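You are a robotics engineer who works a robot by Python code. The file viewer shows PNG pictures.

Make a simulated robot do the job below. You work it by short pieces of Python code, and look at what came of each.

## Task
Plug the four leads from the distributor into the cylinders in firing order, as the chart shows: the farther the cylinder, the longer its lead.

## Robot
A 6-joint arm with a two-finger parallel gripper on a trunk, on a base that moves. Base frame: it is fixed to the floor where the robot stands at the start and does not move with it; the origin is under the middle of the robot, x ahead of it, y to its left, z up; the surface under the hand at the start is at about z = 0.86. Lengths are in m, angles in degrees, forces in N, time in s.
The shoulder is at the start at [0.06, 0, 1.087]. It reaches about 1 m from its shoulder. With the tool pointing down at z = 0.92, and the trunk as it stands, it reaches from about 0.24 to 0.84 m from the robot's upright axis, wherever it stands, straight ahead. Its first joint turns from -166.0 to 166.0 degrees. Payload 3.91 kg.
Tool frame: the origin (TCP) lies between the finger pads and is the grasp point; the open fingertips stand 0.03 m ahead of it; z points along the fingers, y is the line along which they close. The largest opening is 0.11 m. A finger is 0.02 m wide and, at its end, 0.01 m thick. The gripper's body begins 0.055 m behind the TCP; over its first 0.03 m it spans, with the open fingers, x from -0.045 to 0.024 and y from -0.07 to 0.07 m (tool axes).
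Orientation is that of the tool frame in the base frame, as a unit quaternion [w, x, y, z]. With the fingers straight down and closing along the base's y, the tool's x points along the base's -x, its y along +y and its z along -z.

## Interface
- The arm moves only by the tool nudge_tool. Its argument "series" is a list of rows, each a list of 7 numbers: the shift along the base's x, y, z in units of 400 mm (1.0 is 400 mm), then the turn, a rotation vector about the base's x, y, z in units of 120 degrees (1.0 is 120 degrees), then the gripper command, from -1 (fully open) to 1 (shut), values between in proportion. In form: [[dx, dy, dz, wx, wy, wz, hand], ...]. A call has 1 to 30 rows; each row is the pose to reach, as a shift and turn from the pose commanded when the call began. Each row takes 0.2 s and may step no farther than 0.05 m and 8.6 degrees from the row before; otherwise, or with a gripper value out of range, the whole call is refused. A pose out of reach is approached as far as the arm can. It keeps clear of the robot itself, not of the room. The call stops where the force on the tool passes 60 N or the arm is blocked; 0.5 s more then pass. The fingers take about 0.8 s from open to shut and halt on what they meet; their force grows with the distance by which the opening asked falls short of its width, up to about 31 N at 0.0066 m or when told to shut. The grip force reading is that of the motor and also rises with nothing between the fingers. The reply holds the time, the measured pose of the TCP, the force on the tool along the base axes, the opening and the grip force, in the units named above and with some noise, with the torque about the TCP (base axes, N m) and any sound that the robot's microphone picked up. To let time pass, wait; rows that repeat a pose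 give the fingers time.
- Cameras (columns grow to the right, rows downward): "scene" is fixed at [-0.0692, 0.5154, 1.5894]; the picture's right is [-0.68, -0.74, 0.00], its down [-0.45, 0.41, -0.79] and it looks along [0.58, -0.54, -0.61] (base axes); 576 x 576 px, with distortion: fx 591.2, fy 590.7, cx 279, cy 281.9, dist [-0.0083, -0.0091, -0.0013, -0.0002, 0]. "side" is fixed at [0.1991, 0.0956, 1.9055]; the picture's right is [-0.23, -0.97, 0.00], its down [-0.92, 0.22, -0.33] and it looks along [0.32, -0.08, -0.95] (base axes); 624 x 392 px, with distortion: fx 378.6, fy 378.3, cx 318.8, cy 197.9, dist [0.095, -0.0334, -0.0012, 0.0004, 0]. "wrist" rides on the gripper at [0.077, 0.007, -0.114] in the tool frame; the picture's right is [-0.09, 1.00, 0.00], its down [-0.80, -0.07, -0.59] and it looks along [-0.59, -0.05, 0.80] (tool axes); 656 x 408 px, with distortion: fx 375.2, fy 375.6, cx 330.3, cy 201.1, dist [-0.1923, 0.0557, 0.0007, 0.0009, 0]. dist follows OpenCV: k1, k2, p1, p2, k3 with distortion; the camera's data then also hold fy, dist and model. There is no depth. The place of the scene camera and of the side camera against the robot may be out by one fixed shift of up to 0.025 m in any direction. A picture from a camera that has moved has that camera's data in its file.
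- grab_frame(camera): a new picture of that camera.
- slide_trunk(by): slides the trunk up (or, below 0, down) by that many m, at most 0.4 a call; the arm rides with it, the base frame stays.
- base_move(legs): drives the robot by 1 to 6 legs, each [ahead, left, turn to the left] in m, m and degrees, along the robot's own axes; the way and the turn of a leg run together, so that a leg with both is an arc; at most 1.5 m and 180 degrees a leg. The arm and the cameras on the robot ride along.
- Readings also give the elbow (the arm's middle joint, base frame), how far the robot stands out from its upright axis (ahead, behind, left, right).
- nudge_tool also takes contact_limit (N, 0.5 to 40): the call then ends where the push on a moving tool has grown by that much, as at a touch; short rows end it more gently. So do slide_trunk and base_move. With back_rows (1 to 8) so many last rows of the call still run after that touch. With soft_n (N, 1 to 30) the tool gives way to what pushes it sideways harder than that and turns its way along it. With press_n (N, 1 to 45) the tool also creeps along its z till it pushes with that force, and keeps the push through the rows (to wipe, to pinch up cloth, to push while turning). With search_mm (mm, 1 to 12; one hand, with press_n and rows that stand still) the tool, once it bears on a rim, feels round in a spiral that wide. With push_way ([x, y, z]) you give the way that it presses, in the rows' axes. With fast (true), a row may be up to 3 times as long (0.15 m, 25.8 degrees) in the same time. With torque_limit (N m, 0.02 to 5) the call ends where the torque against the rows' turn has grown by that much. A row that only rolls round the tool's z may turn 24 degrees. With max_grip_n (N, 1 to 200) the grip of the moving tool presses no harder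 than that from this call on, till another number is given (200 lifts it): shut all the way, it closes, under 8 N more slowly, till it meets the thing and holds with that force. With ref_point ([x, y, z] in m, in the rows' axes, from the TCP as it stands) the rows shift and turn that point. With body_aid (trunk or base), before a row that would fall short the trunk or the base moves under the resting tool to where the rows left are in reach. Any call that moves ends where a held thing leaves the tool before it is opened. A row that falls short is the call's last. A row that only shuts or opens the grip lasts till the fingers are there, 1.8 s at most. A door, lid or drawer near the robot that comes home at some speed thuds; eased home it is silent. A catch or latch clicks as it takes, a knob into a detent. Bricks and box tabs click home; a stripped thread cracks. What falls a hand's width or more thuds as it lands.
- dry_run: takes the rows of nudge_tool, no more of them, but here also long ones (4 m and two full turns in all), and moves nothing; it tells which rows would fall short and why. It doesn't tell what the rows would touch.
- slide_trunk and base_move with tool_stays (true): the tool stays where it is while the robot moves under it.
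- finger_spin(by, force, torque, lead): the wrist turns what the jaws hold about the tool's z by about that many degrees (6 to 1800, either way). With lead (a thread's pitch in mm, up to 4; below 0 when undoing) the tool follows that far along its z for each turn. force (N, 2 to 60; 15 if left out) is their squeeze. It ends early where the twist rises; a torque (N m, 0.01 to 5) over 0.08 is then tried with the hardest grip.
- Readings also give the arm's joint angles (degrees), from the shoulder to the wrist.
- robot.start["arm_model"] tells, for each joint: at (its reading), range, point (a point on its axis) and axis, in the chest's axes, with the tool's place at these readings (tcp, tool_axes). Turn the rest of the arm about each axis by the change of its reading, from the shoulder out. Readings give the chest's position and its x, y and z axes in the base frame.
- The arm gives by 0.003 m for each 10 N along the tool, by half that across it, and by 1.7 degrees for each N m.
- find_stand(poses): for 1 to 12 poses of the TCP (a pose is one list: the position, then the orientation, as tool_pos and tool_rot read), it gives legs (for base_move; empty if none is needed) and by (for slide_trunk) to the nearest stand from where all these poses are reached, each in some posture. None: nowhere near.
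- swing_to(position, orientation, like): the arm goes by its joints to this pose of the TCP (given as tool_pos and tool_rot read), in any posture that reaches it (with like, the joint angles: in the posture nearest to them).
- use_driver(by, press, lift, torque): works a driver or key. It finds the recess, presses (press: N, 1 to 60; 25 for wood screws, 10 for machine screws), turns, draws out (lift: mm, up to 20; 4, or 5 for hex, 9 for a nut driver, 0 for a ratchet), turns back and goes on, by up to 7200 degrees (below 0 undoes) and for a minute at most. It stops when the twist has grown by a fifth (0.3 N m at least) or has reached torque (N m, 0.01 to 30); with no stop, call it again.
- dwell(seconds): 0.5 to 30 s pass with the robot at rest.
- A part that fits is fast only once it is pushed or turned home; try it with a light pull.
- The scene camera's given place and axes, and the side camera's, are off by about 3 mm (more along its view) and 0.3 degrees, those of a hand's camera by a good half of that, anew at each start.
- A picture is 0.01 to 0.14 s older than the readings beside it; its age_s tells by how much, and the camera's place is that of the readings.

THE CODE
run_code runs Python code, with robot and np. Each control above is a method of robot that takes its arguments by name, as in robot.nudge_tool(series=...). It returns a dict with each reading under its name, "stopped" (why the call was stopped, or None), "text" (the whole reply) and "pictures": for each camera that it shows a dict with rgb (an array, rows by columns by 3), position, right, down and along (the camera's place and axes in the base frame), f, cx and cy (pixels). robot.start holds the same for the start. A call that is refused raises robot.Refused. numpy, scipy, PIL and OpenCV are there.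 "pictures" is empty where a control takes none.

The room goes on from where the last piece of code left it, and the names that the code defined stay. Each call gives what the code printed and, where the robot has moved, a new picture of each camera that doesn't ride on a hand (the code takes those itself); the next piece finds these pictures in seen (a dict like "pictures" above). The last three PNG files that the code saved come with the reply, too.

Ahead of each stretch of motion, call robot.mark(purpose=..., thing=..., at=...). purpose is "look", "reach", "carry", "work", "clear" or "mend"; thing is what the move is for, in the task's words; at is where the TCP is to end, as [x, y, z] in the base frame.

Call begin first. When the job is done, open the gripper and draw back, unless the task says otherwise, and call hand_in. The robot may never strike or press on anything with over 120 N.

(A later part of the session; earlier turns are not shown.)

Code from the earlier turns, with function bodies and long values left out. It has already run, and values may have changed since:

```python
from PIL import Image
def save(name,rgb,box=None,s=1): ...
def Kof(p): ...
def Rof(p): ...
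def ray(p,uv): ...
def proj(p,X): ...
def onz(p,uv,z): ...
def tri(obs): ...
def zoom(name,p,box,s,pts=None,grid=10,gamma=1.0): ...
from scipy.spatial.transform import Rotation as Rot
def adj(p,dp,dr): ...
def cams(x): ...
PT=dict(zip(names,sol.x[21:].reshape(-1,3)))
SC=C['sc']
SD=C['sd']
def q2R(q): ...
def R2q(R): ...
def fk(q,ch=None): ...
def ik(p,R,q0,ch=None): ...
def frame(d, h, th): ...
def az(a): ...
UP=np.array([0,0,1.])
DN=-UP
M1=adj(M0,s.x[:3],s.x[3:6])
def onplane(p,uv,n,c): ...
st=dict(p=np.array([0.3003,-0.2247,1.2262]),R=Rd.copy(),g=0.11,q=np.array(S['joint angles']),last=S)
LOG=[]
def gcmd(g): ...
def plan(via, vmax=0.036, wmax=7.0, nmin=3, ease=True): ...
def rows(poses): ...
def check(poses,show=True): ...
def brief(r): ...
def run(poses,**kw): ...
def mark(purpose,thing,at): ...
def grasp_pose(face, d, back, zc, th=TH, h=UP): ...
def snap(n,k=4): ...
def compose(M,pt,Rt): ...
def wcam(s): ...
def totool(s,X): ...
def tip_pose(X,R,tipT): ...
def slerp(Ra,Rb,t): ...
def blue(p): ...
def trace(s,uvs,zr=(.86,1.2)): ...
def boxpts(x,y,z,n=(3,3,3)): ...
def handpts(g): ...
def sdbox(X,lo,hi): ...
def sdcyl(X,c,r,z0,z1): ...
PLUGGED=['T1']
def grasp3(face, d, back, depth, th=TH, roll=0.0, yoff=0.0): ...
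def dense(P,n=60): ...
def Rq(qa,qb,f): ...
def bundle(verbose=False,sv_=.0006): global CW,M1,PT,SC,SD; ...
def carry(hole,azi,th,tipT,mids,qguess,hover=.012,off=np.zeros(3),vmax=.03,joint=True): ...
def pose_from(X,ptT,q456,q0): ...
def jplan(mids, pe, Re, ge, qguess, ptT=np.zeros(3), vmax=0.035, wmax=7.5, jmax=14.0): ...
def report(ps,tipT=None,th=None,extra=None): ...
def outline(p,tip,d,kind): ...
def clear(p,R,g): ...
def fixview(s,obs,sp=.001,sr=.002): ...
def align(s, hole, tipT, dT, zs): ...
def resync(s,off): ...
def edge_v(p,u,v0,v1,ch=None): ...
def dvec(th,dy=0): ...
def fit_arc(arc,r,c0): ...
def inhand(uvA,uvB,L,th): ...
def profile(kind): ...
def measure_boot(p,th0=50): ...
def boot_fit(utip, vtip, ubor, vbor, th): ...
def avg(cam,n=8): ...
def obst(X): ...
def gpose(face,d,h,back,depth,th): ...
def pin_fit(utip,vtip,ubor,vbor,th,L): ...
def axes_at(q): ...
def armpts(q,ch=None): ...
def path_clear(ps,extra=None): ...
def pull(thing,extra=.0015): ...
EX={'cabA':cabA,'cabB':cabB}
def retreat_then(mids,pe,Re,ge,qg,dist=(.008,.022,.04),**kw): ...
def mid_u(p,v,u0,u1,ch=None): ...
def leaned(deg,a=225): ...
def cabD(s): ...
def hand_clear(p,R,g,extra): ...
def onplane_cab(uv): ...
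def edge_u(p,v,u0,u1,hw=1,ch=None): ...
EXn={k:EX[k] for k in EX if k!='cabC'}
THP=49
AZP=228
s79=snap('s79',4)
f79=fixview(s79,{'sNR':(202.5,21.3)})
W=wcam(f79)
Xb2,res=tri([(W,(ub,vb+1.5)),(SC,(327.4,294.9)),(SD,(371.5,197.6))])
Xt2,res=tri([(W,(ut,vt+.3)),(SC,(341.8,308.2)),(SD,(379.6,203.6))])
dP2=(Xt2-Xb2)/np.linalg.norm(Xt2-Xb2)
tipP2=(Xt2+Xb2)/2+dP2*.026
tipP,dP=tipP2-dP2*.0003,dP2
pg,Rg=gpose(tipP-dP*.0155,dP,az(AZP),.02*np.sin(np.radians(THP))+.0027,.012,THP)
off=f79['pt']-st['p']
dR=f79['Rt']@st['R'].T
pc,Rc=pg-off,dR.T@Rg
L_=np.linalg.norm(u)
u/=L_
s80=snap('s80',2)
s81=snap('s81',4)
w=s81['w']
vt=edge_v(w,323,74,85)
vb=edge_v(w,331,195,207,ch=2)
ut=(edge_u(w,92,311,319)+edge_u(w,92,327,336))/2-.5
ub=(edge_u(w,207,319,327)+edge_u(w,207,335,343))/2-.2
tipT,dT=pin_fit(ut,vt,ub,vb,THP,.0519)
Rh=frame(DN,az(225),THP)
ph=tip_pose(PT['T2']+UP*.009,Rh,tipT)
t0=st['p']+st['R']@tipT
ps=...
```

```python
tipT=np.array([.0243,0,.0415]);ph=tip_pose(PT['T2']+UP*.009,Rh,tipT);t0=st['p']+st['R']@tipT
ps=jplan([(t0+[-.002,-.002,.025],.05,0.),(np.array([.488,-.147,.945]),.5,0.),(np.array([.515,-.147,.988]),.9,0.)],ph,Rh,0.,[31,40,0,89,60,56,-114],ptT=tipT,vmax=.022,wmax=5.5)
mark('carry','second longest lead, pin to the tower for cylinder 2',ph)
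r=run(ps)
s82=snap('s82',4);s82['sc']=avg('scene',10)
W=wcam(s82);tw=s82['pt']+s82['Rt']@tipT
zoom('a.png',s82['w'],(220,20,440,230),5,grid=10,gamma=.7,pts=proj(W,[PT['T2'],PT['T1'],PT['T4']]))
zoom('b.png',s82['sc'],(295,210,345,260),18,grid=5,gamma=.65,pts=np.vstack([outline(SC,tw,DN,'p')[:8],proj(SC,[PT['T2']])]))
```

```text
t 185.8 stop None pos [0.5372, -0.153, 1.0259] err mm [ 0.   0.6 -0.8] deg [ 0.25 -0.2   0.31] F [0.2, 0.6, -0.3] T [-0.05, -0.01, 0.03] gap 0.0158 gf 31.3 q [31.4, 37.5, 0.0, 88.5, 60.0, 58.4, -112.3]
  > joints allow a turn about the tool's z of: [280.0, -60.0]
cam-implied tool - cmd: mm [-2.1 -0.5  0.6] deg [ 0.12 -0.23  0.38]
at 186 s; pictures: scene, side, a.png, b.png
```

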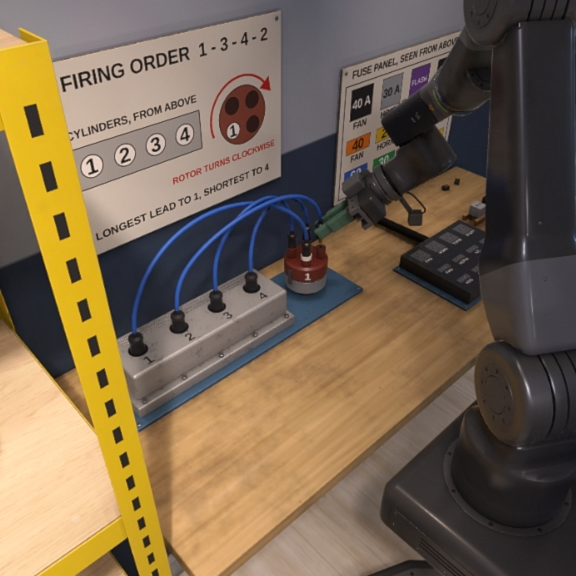

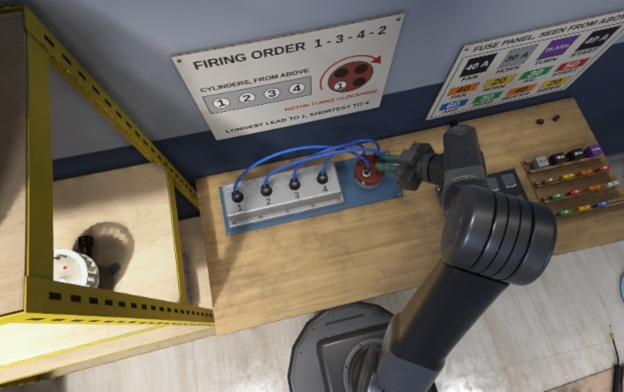

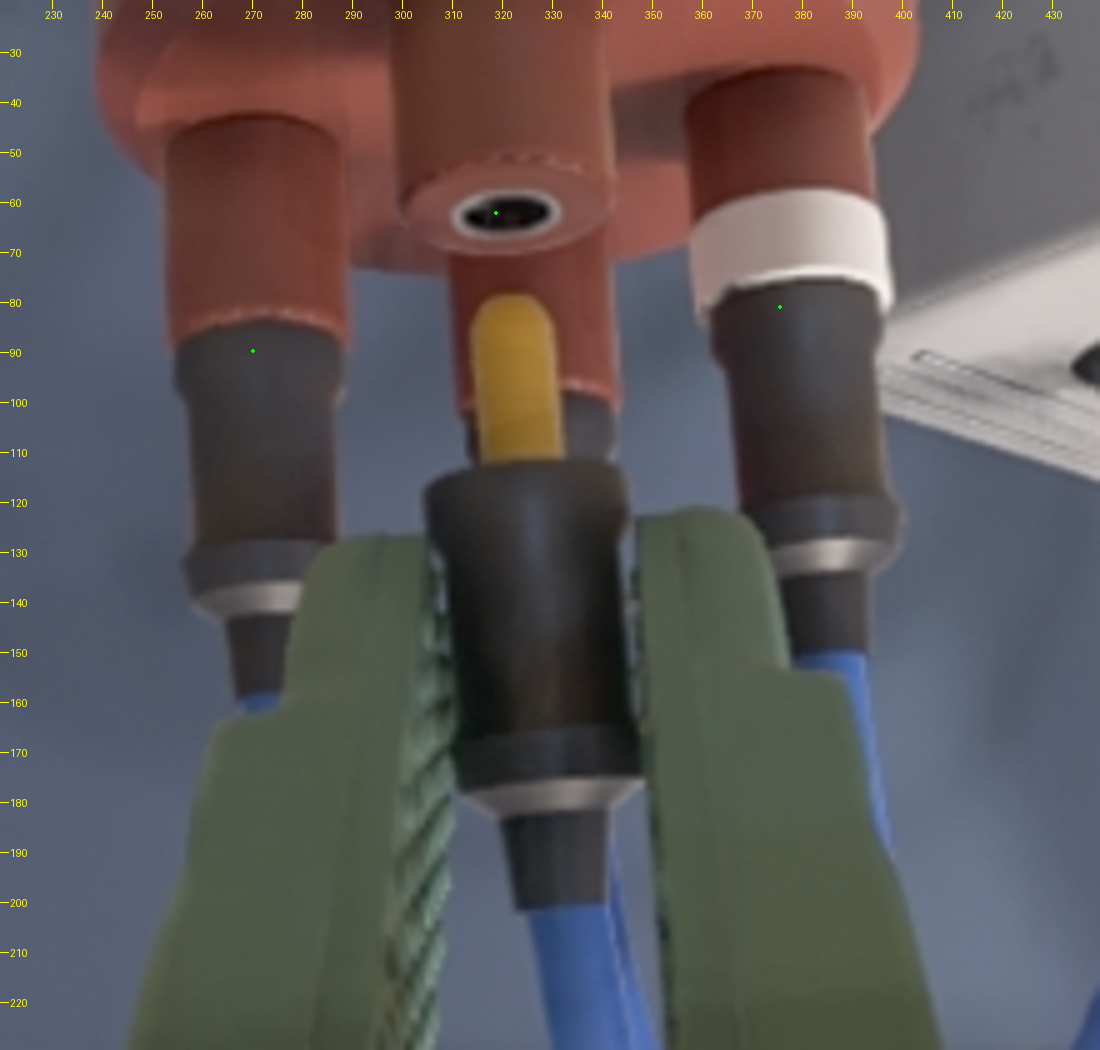

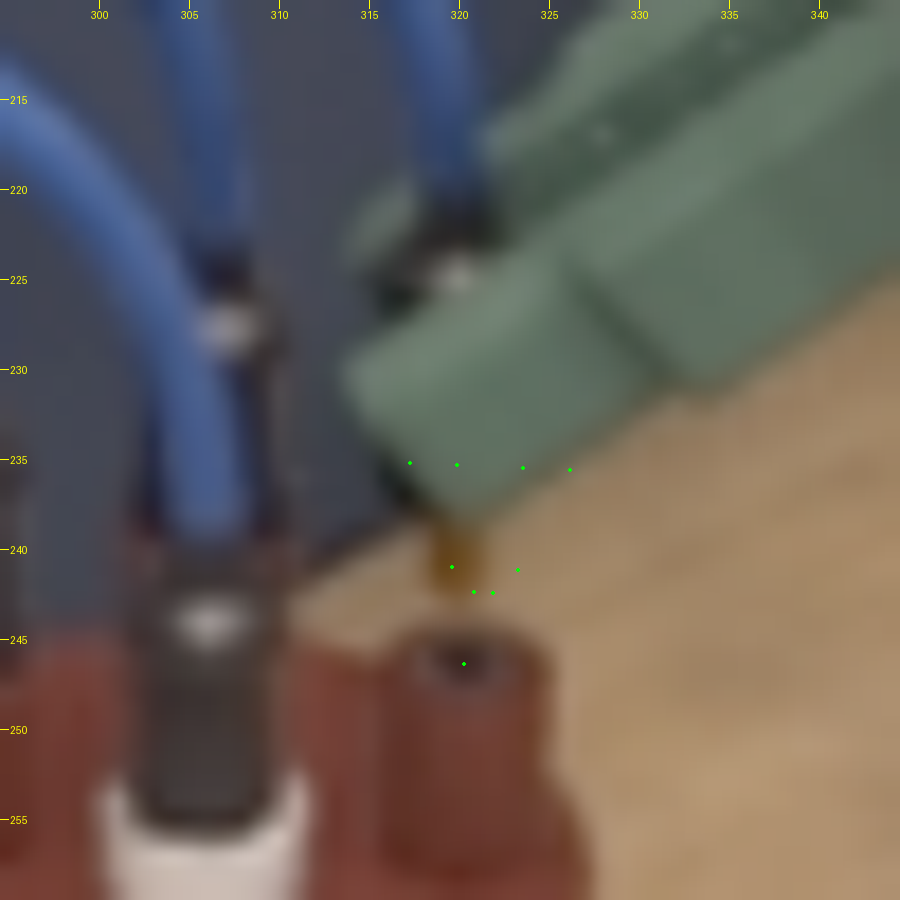

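```python
w=s82['w'];sc=s82['sc']
hu=(edge_u(w,62,311,314.5,0)+edge_u(w,62,327,330.5,0))/2;print('hole u',hu)
f82=fixview(s82,{'T2':(320.7,62.2),'T1':(378.5,81.3),'T4':(271,89.6)});W=wcam(f82)
su=[(edge_u(sc,v,316.5,319.7,0)+edge_u(sc,v,320.2,323,0))/2 for v in(240,241)];print('scene pin u',su,'hole',[(edge_u(sc,v,317,320,0)+edge_u(sc,v,320.5,323.5,0))/2 for v in(246,)])
print('scene cable u',[(v,round((edge_u(sc,v,315.5,319,0)+edge_u(sc,v,320,323.5,0))/2,2)) for v in(214,216,218,220,222)])
up=(edge_u(w,88,310,318)+edge_u(w,88,327,334))/2;ub=(edge_u(w,197,318,326)+edge_u(w,197,337,344))/2;print(up,ub,edge_v(w,322,74,84),edge_v(w,331,196,206,ch=2))
Xt,res=tri([(W,(up-.7,78.8)),(SC,(np.mean(su)-.05,242.6))]);print(Xt-PT['T2'],res)
Xb,res=tri([(W,(ub+.3,201.3)),(SC,(319.8,219.6))]);print(Xb-PT['T2'],res,np.linalg.norm(Xt-Xb))
tipT2=totool(f82,Xt);dT2=f82['Rt'].T@((Xt-Xb)/np.linalg.norm(Xt-Xb));print(tipT2,dT2,np.degrees(np.arctan2(dT2[0],dT2[2])))
for th in(49,51,53): print(th,pin_fit(up-.5,78.5,ub+.3,200.8,th,.0519))
print('widths',edge_u(w,120,341,349)-edge_u(w,120,300,308),edge_u(w,100,328,336)-edge_u(w,100,311,319))
ow=outline(M1,tipT2,dT2,'p');print([round(float(np.linalg.norm(ow[i]-ow[i+1])),2) for i in(2,4,8)])
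```

```text
hole u 320.8500000000004
view fix mm [ 1.4  0.2 -0.7] deg [-0.02 -0.03 -0.01] res [ 0.2 -0.1 -0.8 -0.2  0.5  0.3]
scene pin u [np.float64(319.9000000000003), np.float64(319.87500000000034)] hole [np.float64(320.0500000000003)]
scene cable u [(214, np.float64(319.33)), (216, np.float64(319.95)), (218, np.float64(319.43)), (220, np.float64(319.73)), (222, np.float64(320.0))]
322.07500000000084 331.1000000000008 78.49999999999974 200.79999999999973
[0.0011 0.0003 0.0077] [array([-0.4,  0.8]), array([0.1, 0.2])]
[0.0019 0.0029 0.0596] [array([ 0.6, -1.2]), array([-0. , -0.3])] 0.05196204310739845
[ 0.0244 -0.0007  0.0435] [ 0.7867 -0.0206  0.617 ] 51.89190542290718
49 (array([ 0.0251, -0.0007,  0.0413]), array([ 0.7546, -0.0181,  0.656 ]))
51 (array([ 0.025 , -0.0007,  0.0419]), array([ 0.777 , -0.0167,  0.6292]))
53 (array([ 0.0249, -0.0007,  0.0423]), array([ 0.7985, -0.0153,  0.6017]))
widths 41.200000000000045 17.0
[15.87, 16.04, 38.78]
at 186 s; pictures: none, as the robot has not moved
```

```python
tipT=tipT2+np.array([.0002,0,-.0005]);dT=dvec(51.7,-.018) if abs(dvec(51.7,-.018)[1]+.018)<.002 else dT2
print(dT)
ps=align(f82,PT['T2'],tipT,dT,[.006,.004,.002,0,-.002,-.004])
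mark('carry','second longest lead, pin into the tower for cylinder 2',ps[-1][0])
r=run(ps,contact_limit=4)
s83=snap('s83',3)
zoom('a.png',s83['w'],(260,40,390,210),5,grid=10,gamma=.7)
```

```text
[ 0.7846 -0.018   0.6197]
tip - hole mm [ 0.7 -0.   7.8] lean deg [ 2.5 -0.9  0. ]
t 187.4 stop None pos [0.5373, -0.1553, 1.0147] err mm [1.6 0.4 0.5] deg [0.07 0.19 0.1 ] F [1.3, -0.6, 1.0] T [-0.06, -0.04, -0.05] gap 0.0158 gf 30.7 q [32.7, 39.6, 0.0, 88.5, 62.6, 59.7, -114.9]
  > joints allow a turn about the tool's z of: [280.0, -50.0]
cam-implied tool - cmd: mm [ 1.4 -0.9  0.2] deg [0.06 0.1  0.02]
at 187 s; pictures: scene, side, a.png
```

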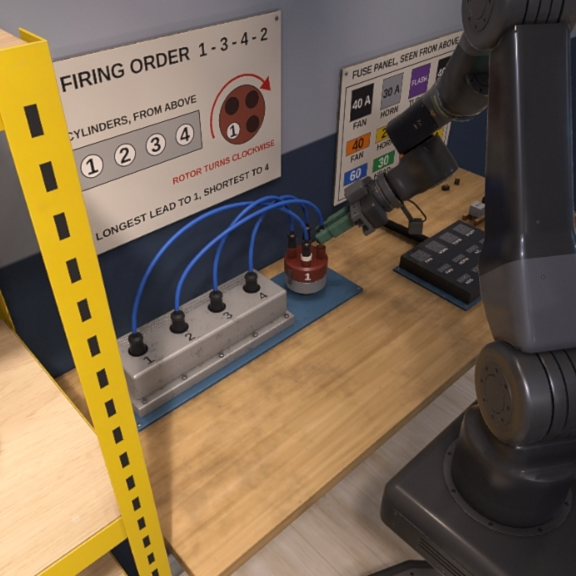

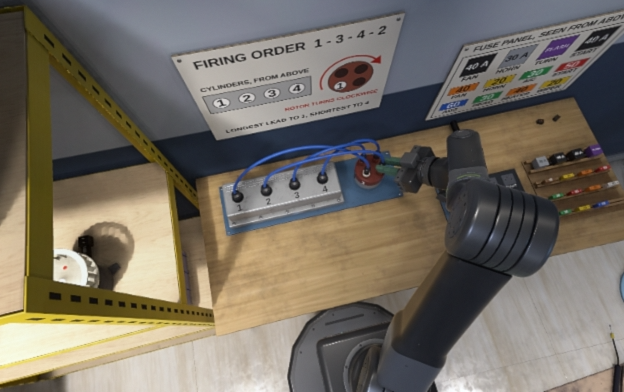

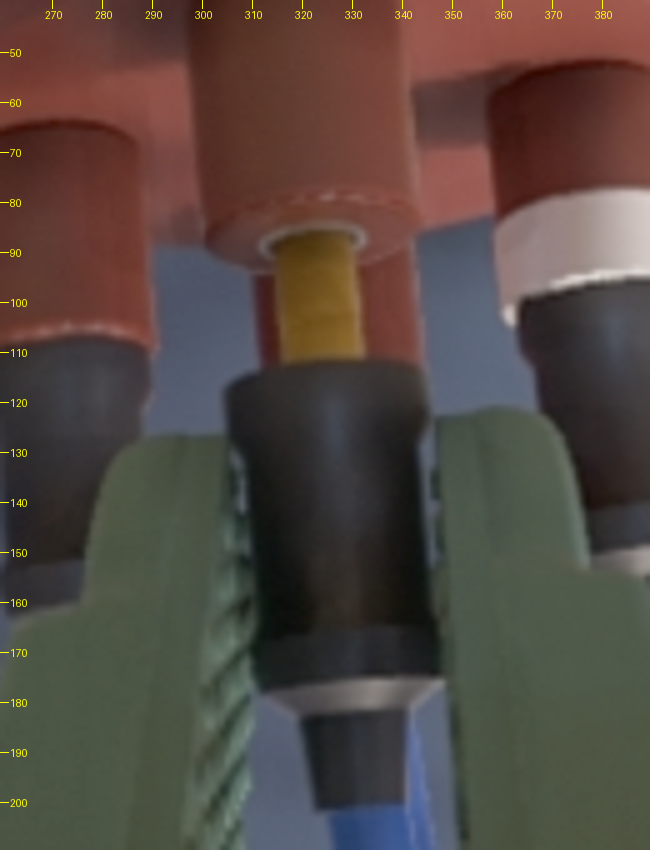

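```python
p0=st['p']+np.array([.0002,-.0001,0])
ps=[(p0-UP*z,st['R'],0.) for z in(.002,.005,.008,.011,.0135,.0155,.0172,.0172)]
mark('work','second longest lead, press the pin home',p0-UP*.012)
r=run(ps,contact_limit=22)
s84=snap('s84',3)
zoom('a.png',s84['w'],(230,60,420,240),5,grid=10,gamma=.7)
```

```text
t 189.1 stop None pos [0.5361, -0.1551, 1.002] err mm [0.2 0.7 5. ] deg [ 0.56 -0.45  0.19] F [1.7, 0.1, 15.2] T [0.13, -0.26, 0.01] gap 0.0158 gf 30.9 q [33.1, 41.4, 0.0, 88.6, 64.2, 59.4, -117.7]
  > joints allow a turn about the tool's z of: [290.0, -50.0]
  > heard: snap
cam-implied tool - cmd: mm [-0.2 -0.7  4. ] deg [ 0.42 -0.5   0.07]
at 189 s; pictures: scene, side, a.png
```

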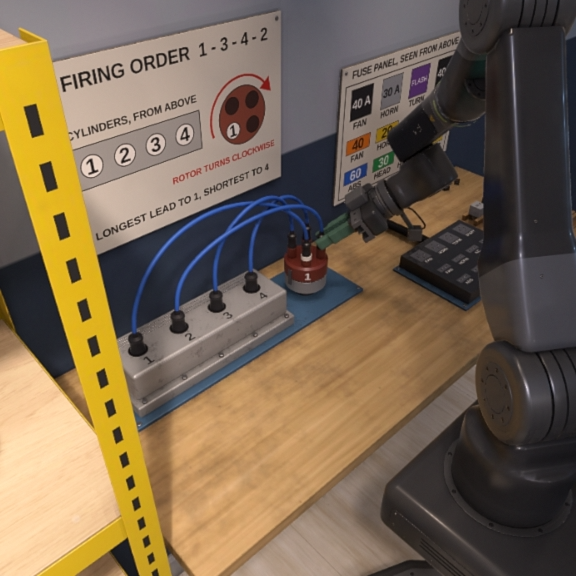

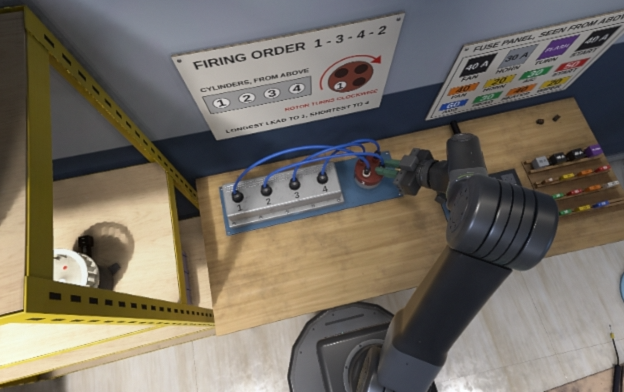

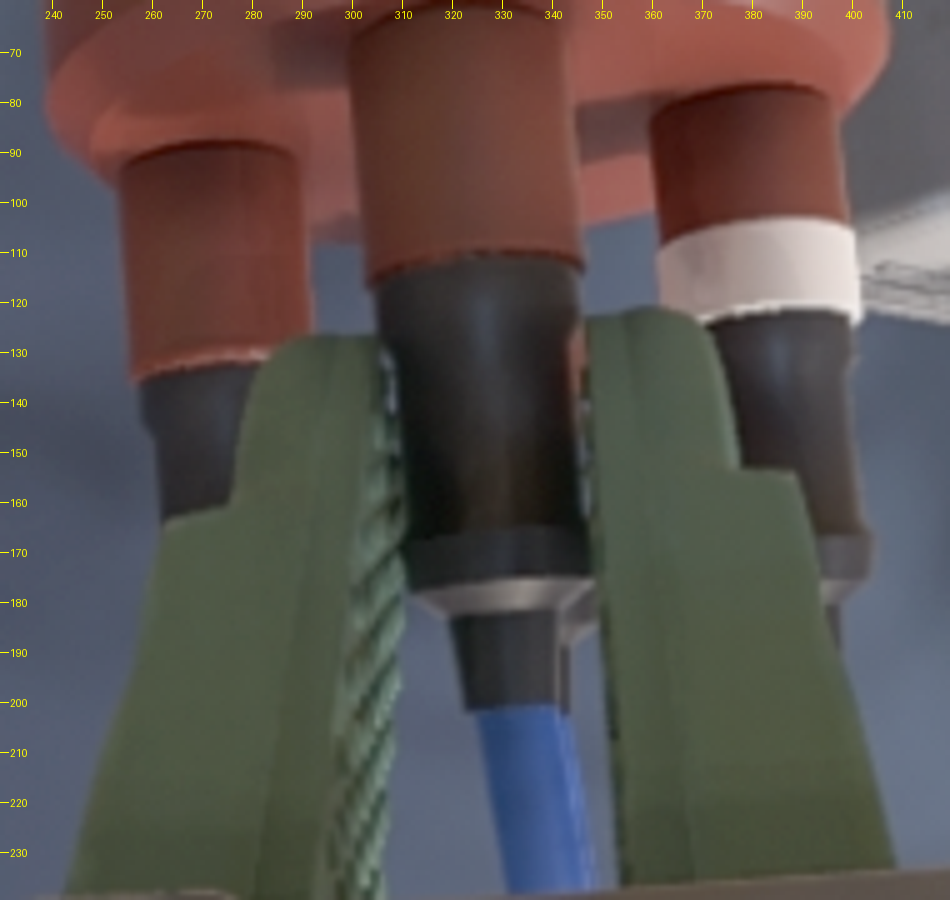

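```python
r=pull('second longest lead, pin',extra=.0012)
s85=snap('s85',2)
print('face v pressed / pulled',edge_v(s84['w'],325,106,115),edge_v(s85['w'],325,106,115))
mark('clear','second longest lead, pin in its tower',st['p'])
r=run([(st['p']-UP*.0004,st['R'],0.),(st['p']-UP*.0004,st['R'],.024)])
PLUGGED.append('T2')
s86=snap('s86',3)
zoom('a.png',s86['w'],(230,60,420,240),5,grid=10,gamma=.7)
for i,l in enumerate(LOG):
    h=[x for x in l[2]['text'].split('\n') if 'heard' in x or 'felt' in x]
    if h or 17<=i<=27: print(i,l[2]['time'],l[0].round(4),l[2]['tool_pos'],l[2]['contact_force'],l[2]['finger_gap'],h,(l[2]['stopped'] or '')[:70])
```

```text
t 189.8 stop None pos [0.5366, -0.1549, 1.0022] err mm [ 0.7  0.9 -1.3] deg [0.01 0.33 0.08] F [-0.4, 1.0, -4.3] T [-0.08, -0.02, -0.01] gap 0.0158 gf 31.2 q [32.8, 41.0, 0.0, 88.6, 63.3, 59.1, -116.5]
  > joints allow a turn about the tool's z of: [290.0, -50.0]
cam-implied tool - cmd: mm [-1.2 -0.9 -0.9] deg [0.12 0.2  0.06]
face v pressed / pulled 109.29999999999981 108.59999999999985
t 190.9 stop None pos [0.5381, -0.1557, 1.0022] err mm [ 2.2  0.1 -0.9] deg [0.2  0.4  0.17] F [-0.3, -0.3, -0.1] T [0.01, -0.02, 0.0] gap 0.0237 gf 0.1 q [32.8, 41.1, 0.0, 88.4, 63.2, 59.2, -116.2]
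  > joints allow a turn about the tool's z of: [290.0, -50.0]
cam-implied tool - cmd: mm [-0.1 -1.2 -0.3] deg [0.07 0.37 0.07]
6 17.1 [ 0.5482 -0.1243  0.9972] [0.5471, -0.1254, 1.0009] [-0.4, -0.8, 12.0] 0.0151 ['heard: snap'] 
17 38.2 [0.5555 0.2456 1.0192] [0.5562, 0.2477, 1.0183] [0.6, -0.7, 0.3] 0.0209 [] 
18 39.7 [0.5582 0.2468 0.9849] [0.5574, 0.2497, 1.0106] [0.8, -0.9, 0.1] 0.0209 [] stopped in row 5: the force on the tool changed by as much as was aske
19 40.0 [0.557  0.2468 1.01  ] [0.5573, 0.2496, 1.0105] [-0.3, 2.2, 2.3] 0.0209 [] 
20 57.7 [0.5561 0.2484 1.0135] [0.5588, 0.2517, 1.0149] [-0.6, -0.8, 0.2] 0.0208 [] 
21 59.7 [0.5529 0.2473 1.005 ] [0.5555, 0.2503, 1.005] [1.4, -0.1, -0.7] 0.0208 [] 
22 62.2 [0.5532 0.2475 0.973 ] [0.5553, 0.2507, 0.9778] [1.3, 0.2, 12.2] 0.0208 [] 
23 63.2 [0.5532 0.2475 0.969 ] [0.5552, 0.2501, 0.9768] [2.3, 0.3, 16.7] 0.0208 [] 
24 64.1 [0.5532 0.2475 0.966 ] [0.5551, 0.2501, 0.9767] [3.8, -0.3, 26.8] 0.0208 [] 
25 65.2 [0.5532 0.2475 0.9775] [0.5553, 0.2503, 0.9765] [1.3, 1.2, -4.5] 0.0208 [] 
26 66.1 [0.5532 0.2475 0.9761] [0.5546, 0.2494, 0.9763] [0.8, 0.6, -0.7] 0.0357 [] 
27 70.1 [0.3794 0.2502 0.9391] [0.38, 0.2513, 0.9406] [-0.8, 0.4, -0.5] 0.0399 [] 
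32 81.8 [0.5518 0.0941 0.9665] [0.5518, 0.0976, 0.9739] [-2.8, 1.7, 19.6] 0.021 ['heard: snap'] 
45 105.3 [ 0.5842 -0.1204  0.9975] [0.586, -0.1191, 1.0023] [-1.5, 0.9, 13.6] 0.0153 ['heard: snap'] 
55 131.1 [0.553  0.0174 0.9646] [0.5531, 0.0202, 0.9733] [-3.4, 1.4, 18.7] 0.0213 ['heard: snap'] 
64 150.9 [ 0.5805 -0.1615  1.0169] [0.5801, -0.1614, 1.0223] [1.0, -0.7, 16.8] 0.0065 ['heard: snap'] 
73 172.8 [0.5513 0.171  0.9676] [0.5516, 0.1716, 0.9755] [-2.9, 0.5, 18.5] 0.0223 ['heard: snap'] 
81 189.1 [ 0.5359 -0.1558  0.997 ] [0.5361, -0.1551, 1.002] [1.7, 0.1, 15.2] 0.0158 ['heard: snap']
at 191 s; pictures: scene, side, a.png
```

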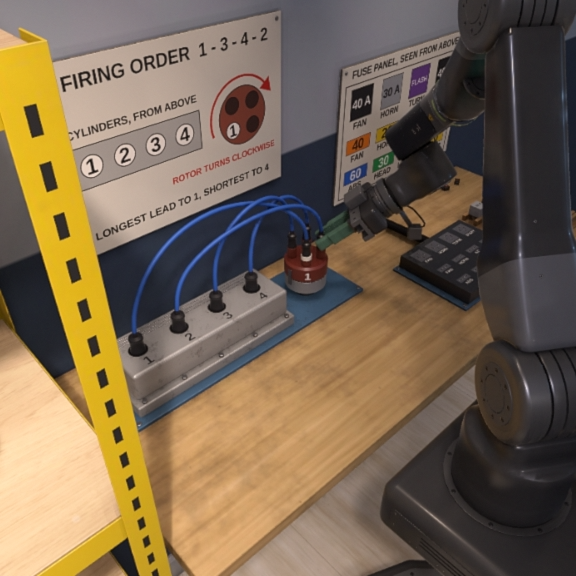

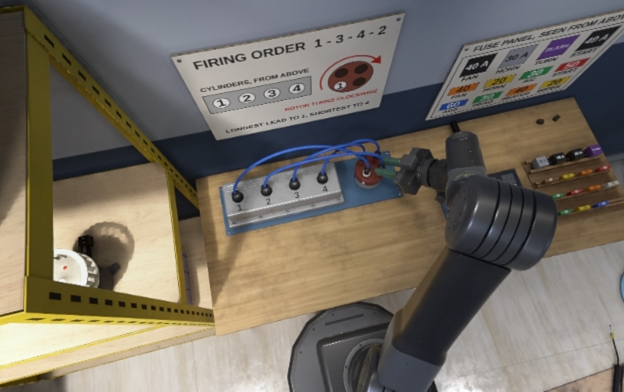

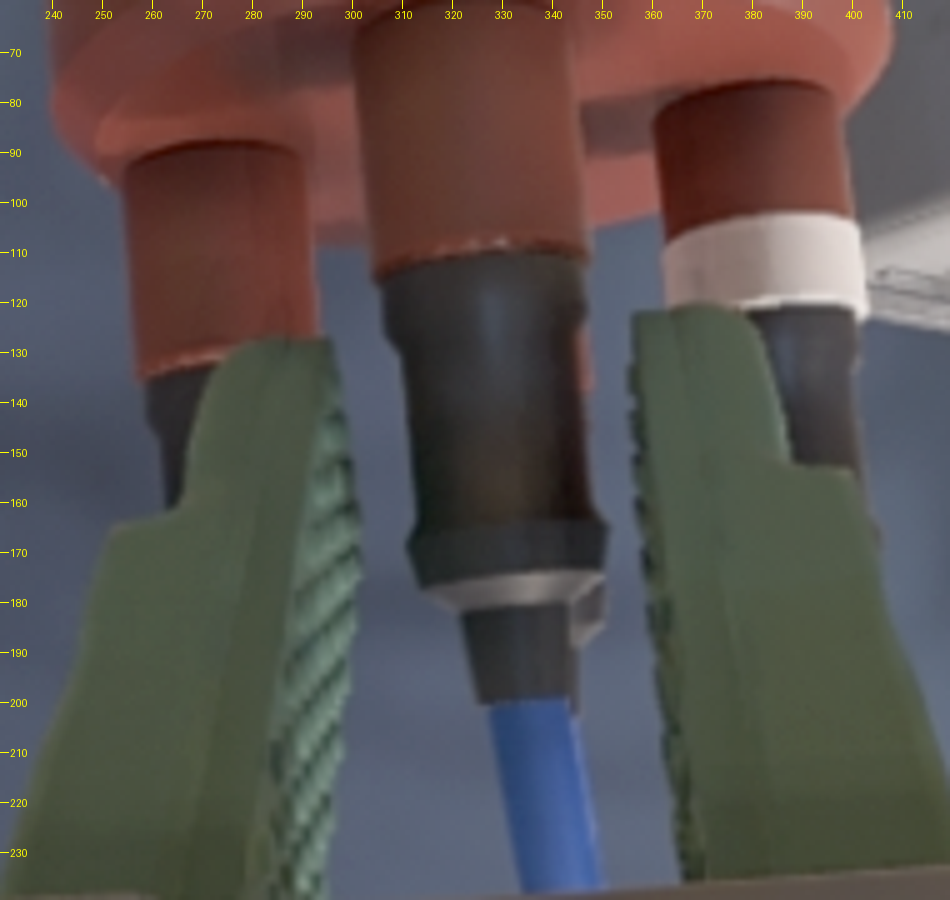

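```python
p0,R0=st['p'].copy(),st['R'].copy();u=-R0[:,2]
ps=[(p0+u*k,R0,g) for k,g in((.006,.024),(.017,.024),(.034,.024),(.056,.04),(.08,.065),(.102,.09),(.119,.11),(.129,.11),(.133,.11))]
report(ps,extra={k:EX[k] for k in('cabA','cabB','cabD')})
mark('clear','second longest lead, pin in its tower',ps[-1][0])
r=run(ps)
s87=snap('s87',6)
zoom('a.png',s87['w'],(170,0,570,250),3,grid=0,gamma=.75)
zoom('b.png',s87['sc'],(110,170,350,375),5,grid=0,gamma=.8)
zoom('c.png',s87['sd'],(210,120,420,245),6,grid=0,gamma=.8)
```

```text
9 rows; q min [  33.   32.    0.   87.   55.   60. -117.] max [  45.   40.    0.   89.   63.   73. -112.] end [  45.   32.    0.   87.   55.   73. -112.] max step [2. 2. 0. 1. 2. 3. 1.]
wrist min [ 0.3521 -0.3458  1.1346] max [ 0.4212 -0.2744  1.2137]
closest [('f:plugT2', 3, 0), ('f:T2', 9, 0), ('f:plugT4', 13, 0), ('f:plugT1', 13, 0), ('f:cabD', 21, 0), ('f:cabA', 21, 0), ('f:T1', 24, 0), ('f:T4', 25, 0)]
t 193.1 stop None pos [0.4636, -0.2316, 1.0852] err mm [-0.  -1.1 -0.8] deg [ 0.15 -0.   -0.18] F [0.5, -0.2, -0.5] T [0.01, 0.03, -0.02] gap 0.11 gf 0.1 q [45.0, 31.9, 0.0, 87.0, 54.7, 73.1, -112.3]
  > joints allow a turn about the tool's z of: [280.0, -60.0]
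cam-implied tool - cmd: mm [-1.8 -0.7 -0.2] deg [-0.07  0.12 -0.07]
at 193 s; pictures: scene, side, a.png, b.png, c.png
```

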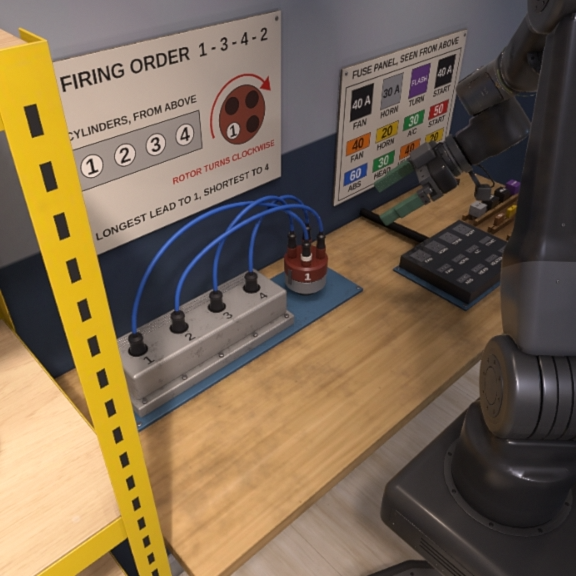

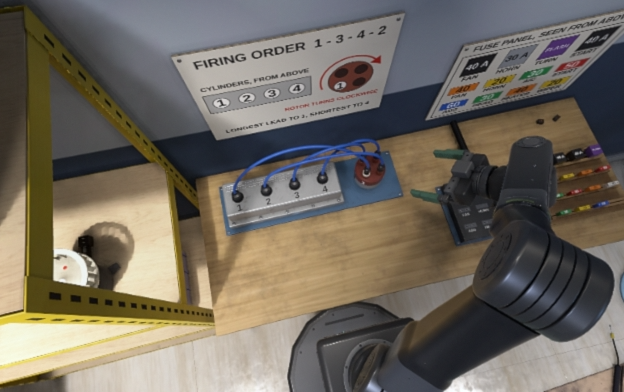

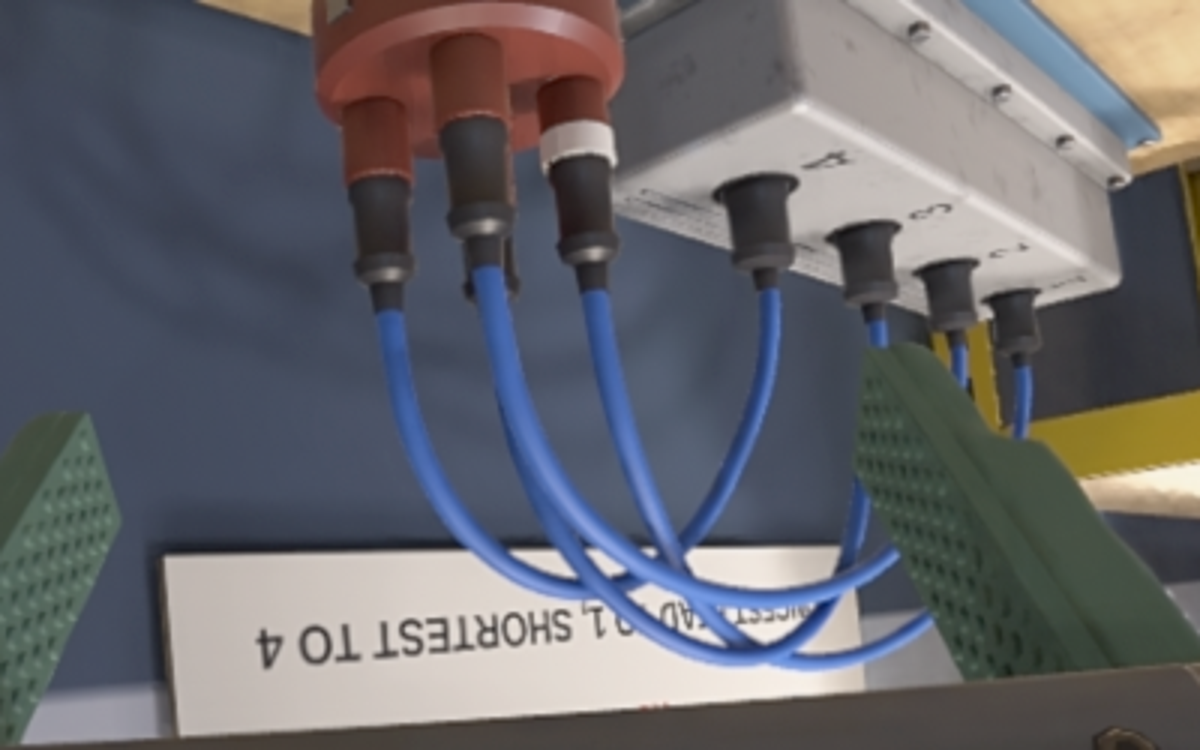

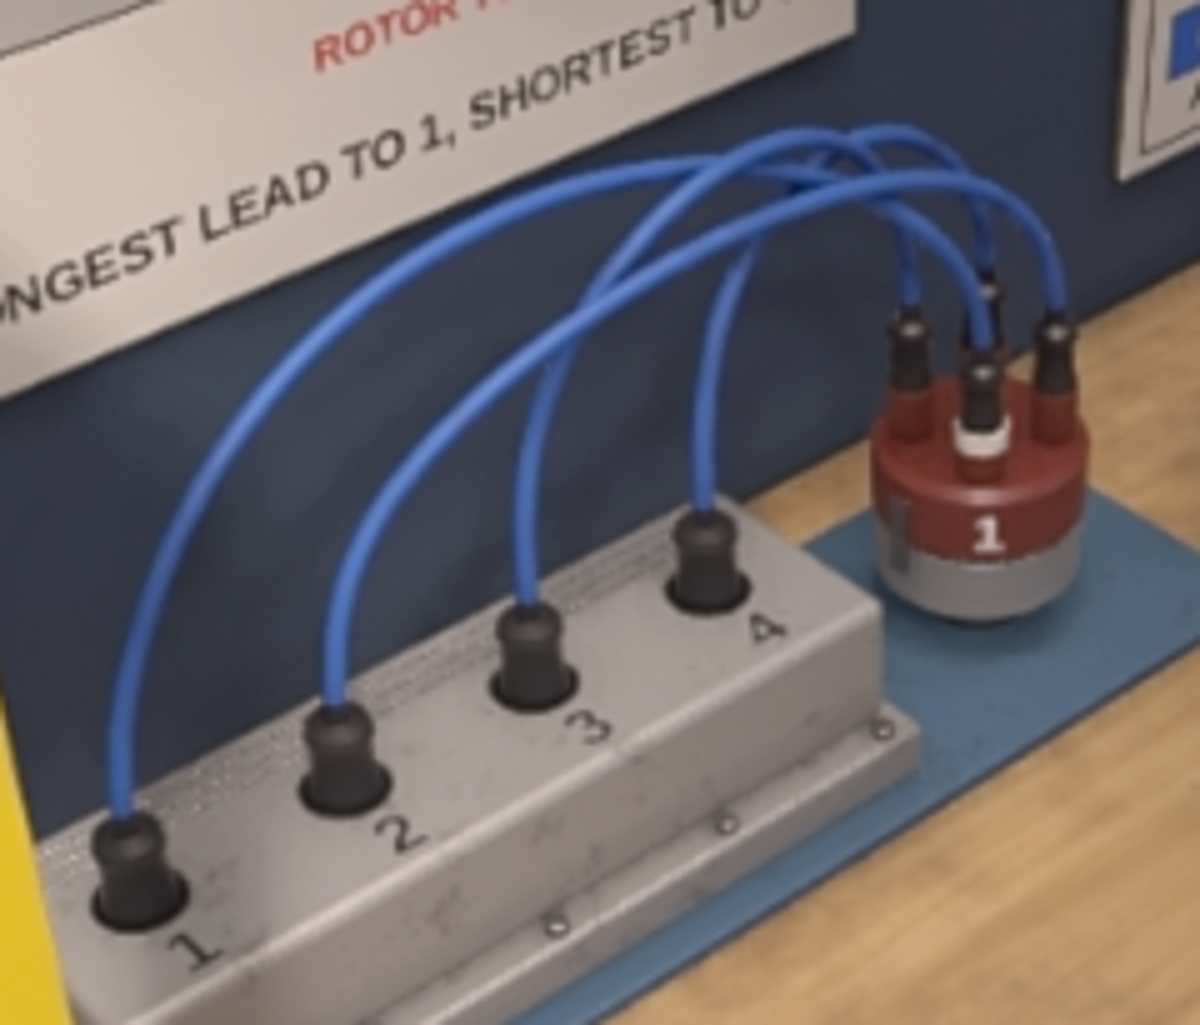

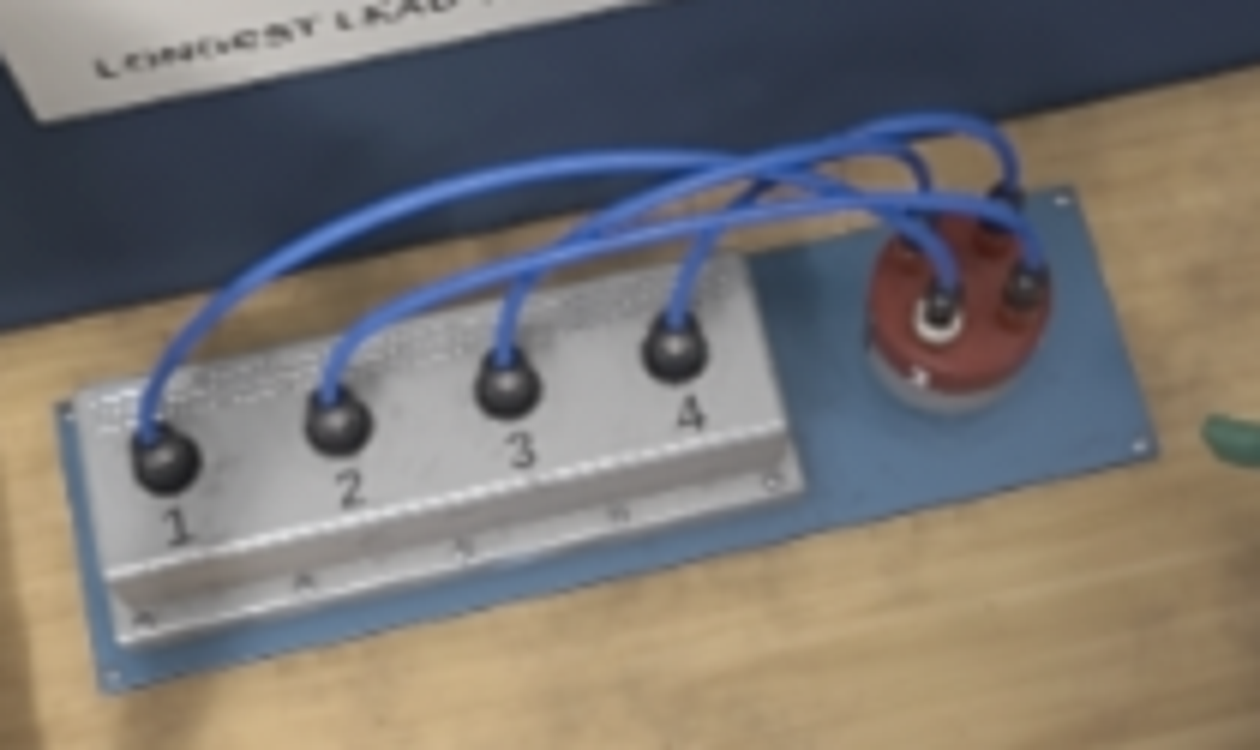

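```python
w=s87['w'];W=wcam(s87)
for n in('T1','T2','T4'):
    u,v=proj(W,PT[n]+UP*.0364)[0];vb=edge_v(w,int(round(u)),v-5,v+5,ch=2);o,dd=ray(W,(u,vb));c=PT[n];t=((c-o)[:2]@dd[:2])/(dd[:2]@dd[:2])-.0036
    print(n,'border over tower, mm',round(((o+dd*t)[2]-c[2])*1000,1))
sc=s87['sc']
for n in('T1','T3','T2'):
    u,v=proj(SC,PT[n]+UP*.0364)[0];print(n,'scene px off',round(edge_v(sc,int(round(u)),v-3,v+4,ch=2)-v,1))
a=robot.start['pictures']['side']['rgb'];b=s87['sd']['rgb']
im=Image.fromarray(np.vstack([a,b]).astype(np.uint8));im.resize((im.width*2,im.height*2),Image.BICUBIC).save('a.png')
a=robot.start['pictures']['scene']['rgb'];b=s87['sc']['rgb']
Image.fromarray(np.hstack([a,b]).astype(np.uint8)).save('b.png')
```

```text
T1 border over tower, mm 36.8
T2 border over tower, mm 36.9
T4 border over tower, mm 36.5
T1 scene px off 1.4
T3 scene px off 1.4
T2 scene px off 1.5
at 193 s; pictures: a.png, b.png
```

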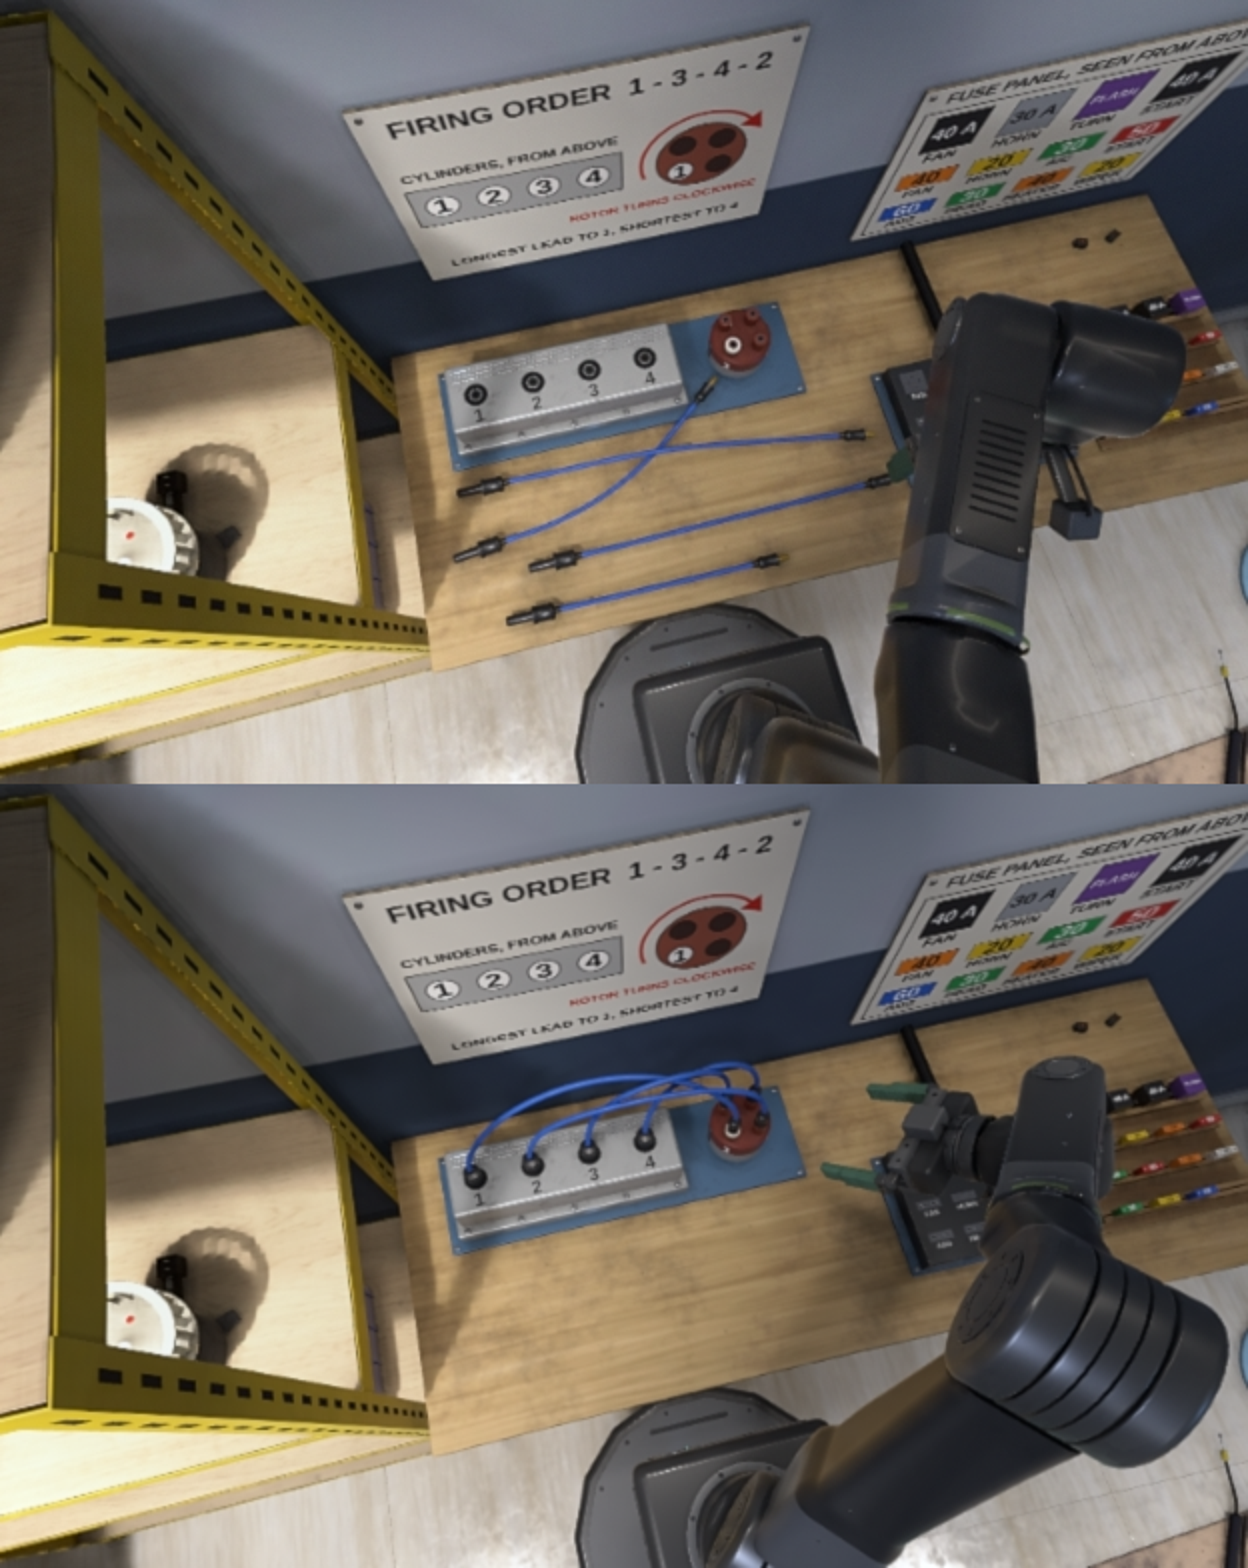

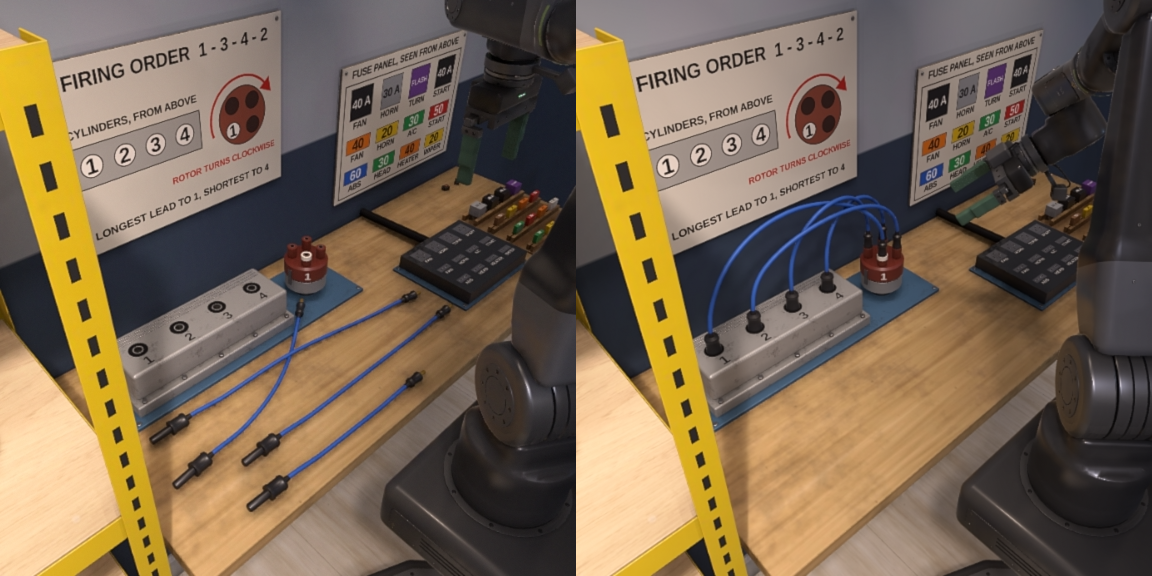

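Request:
hand_in()

```text
Handed in.
```

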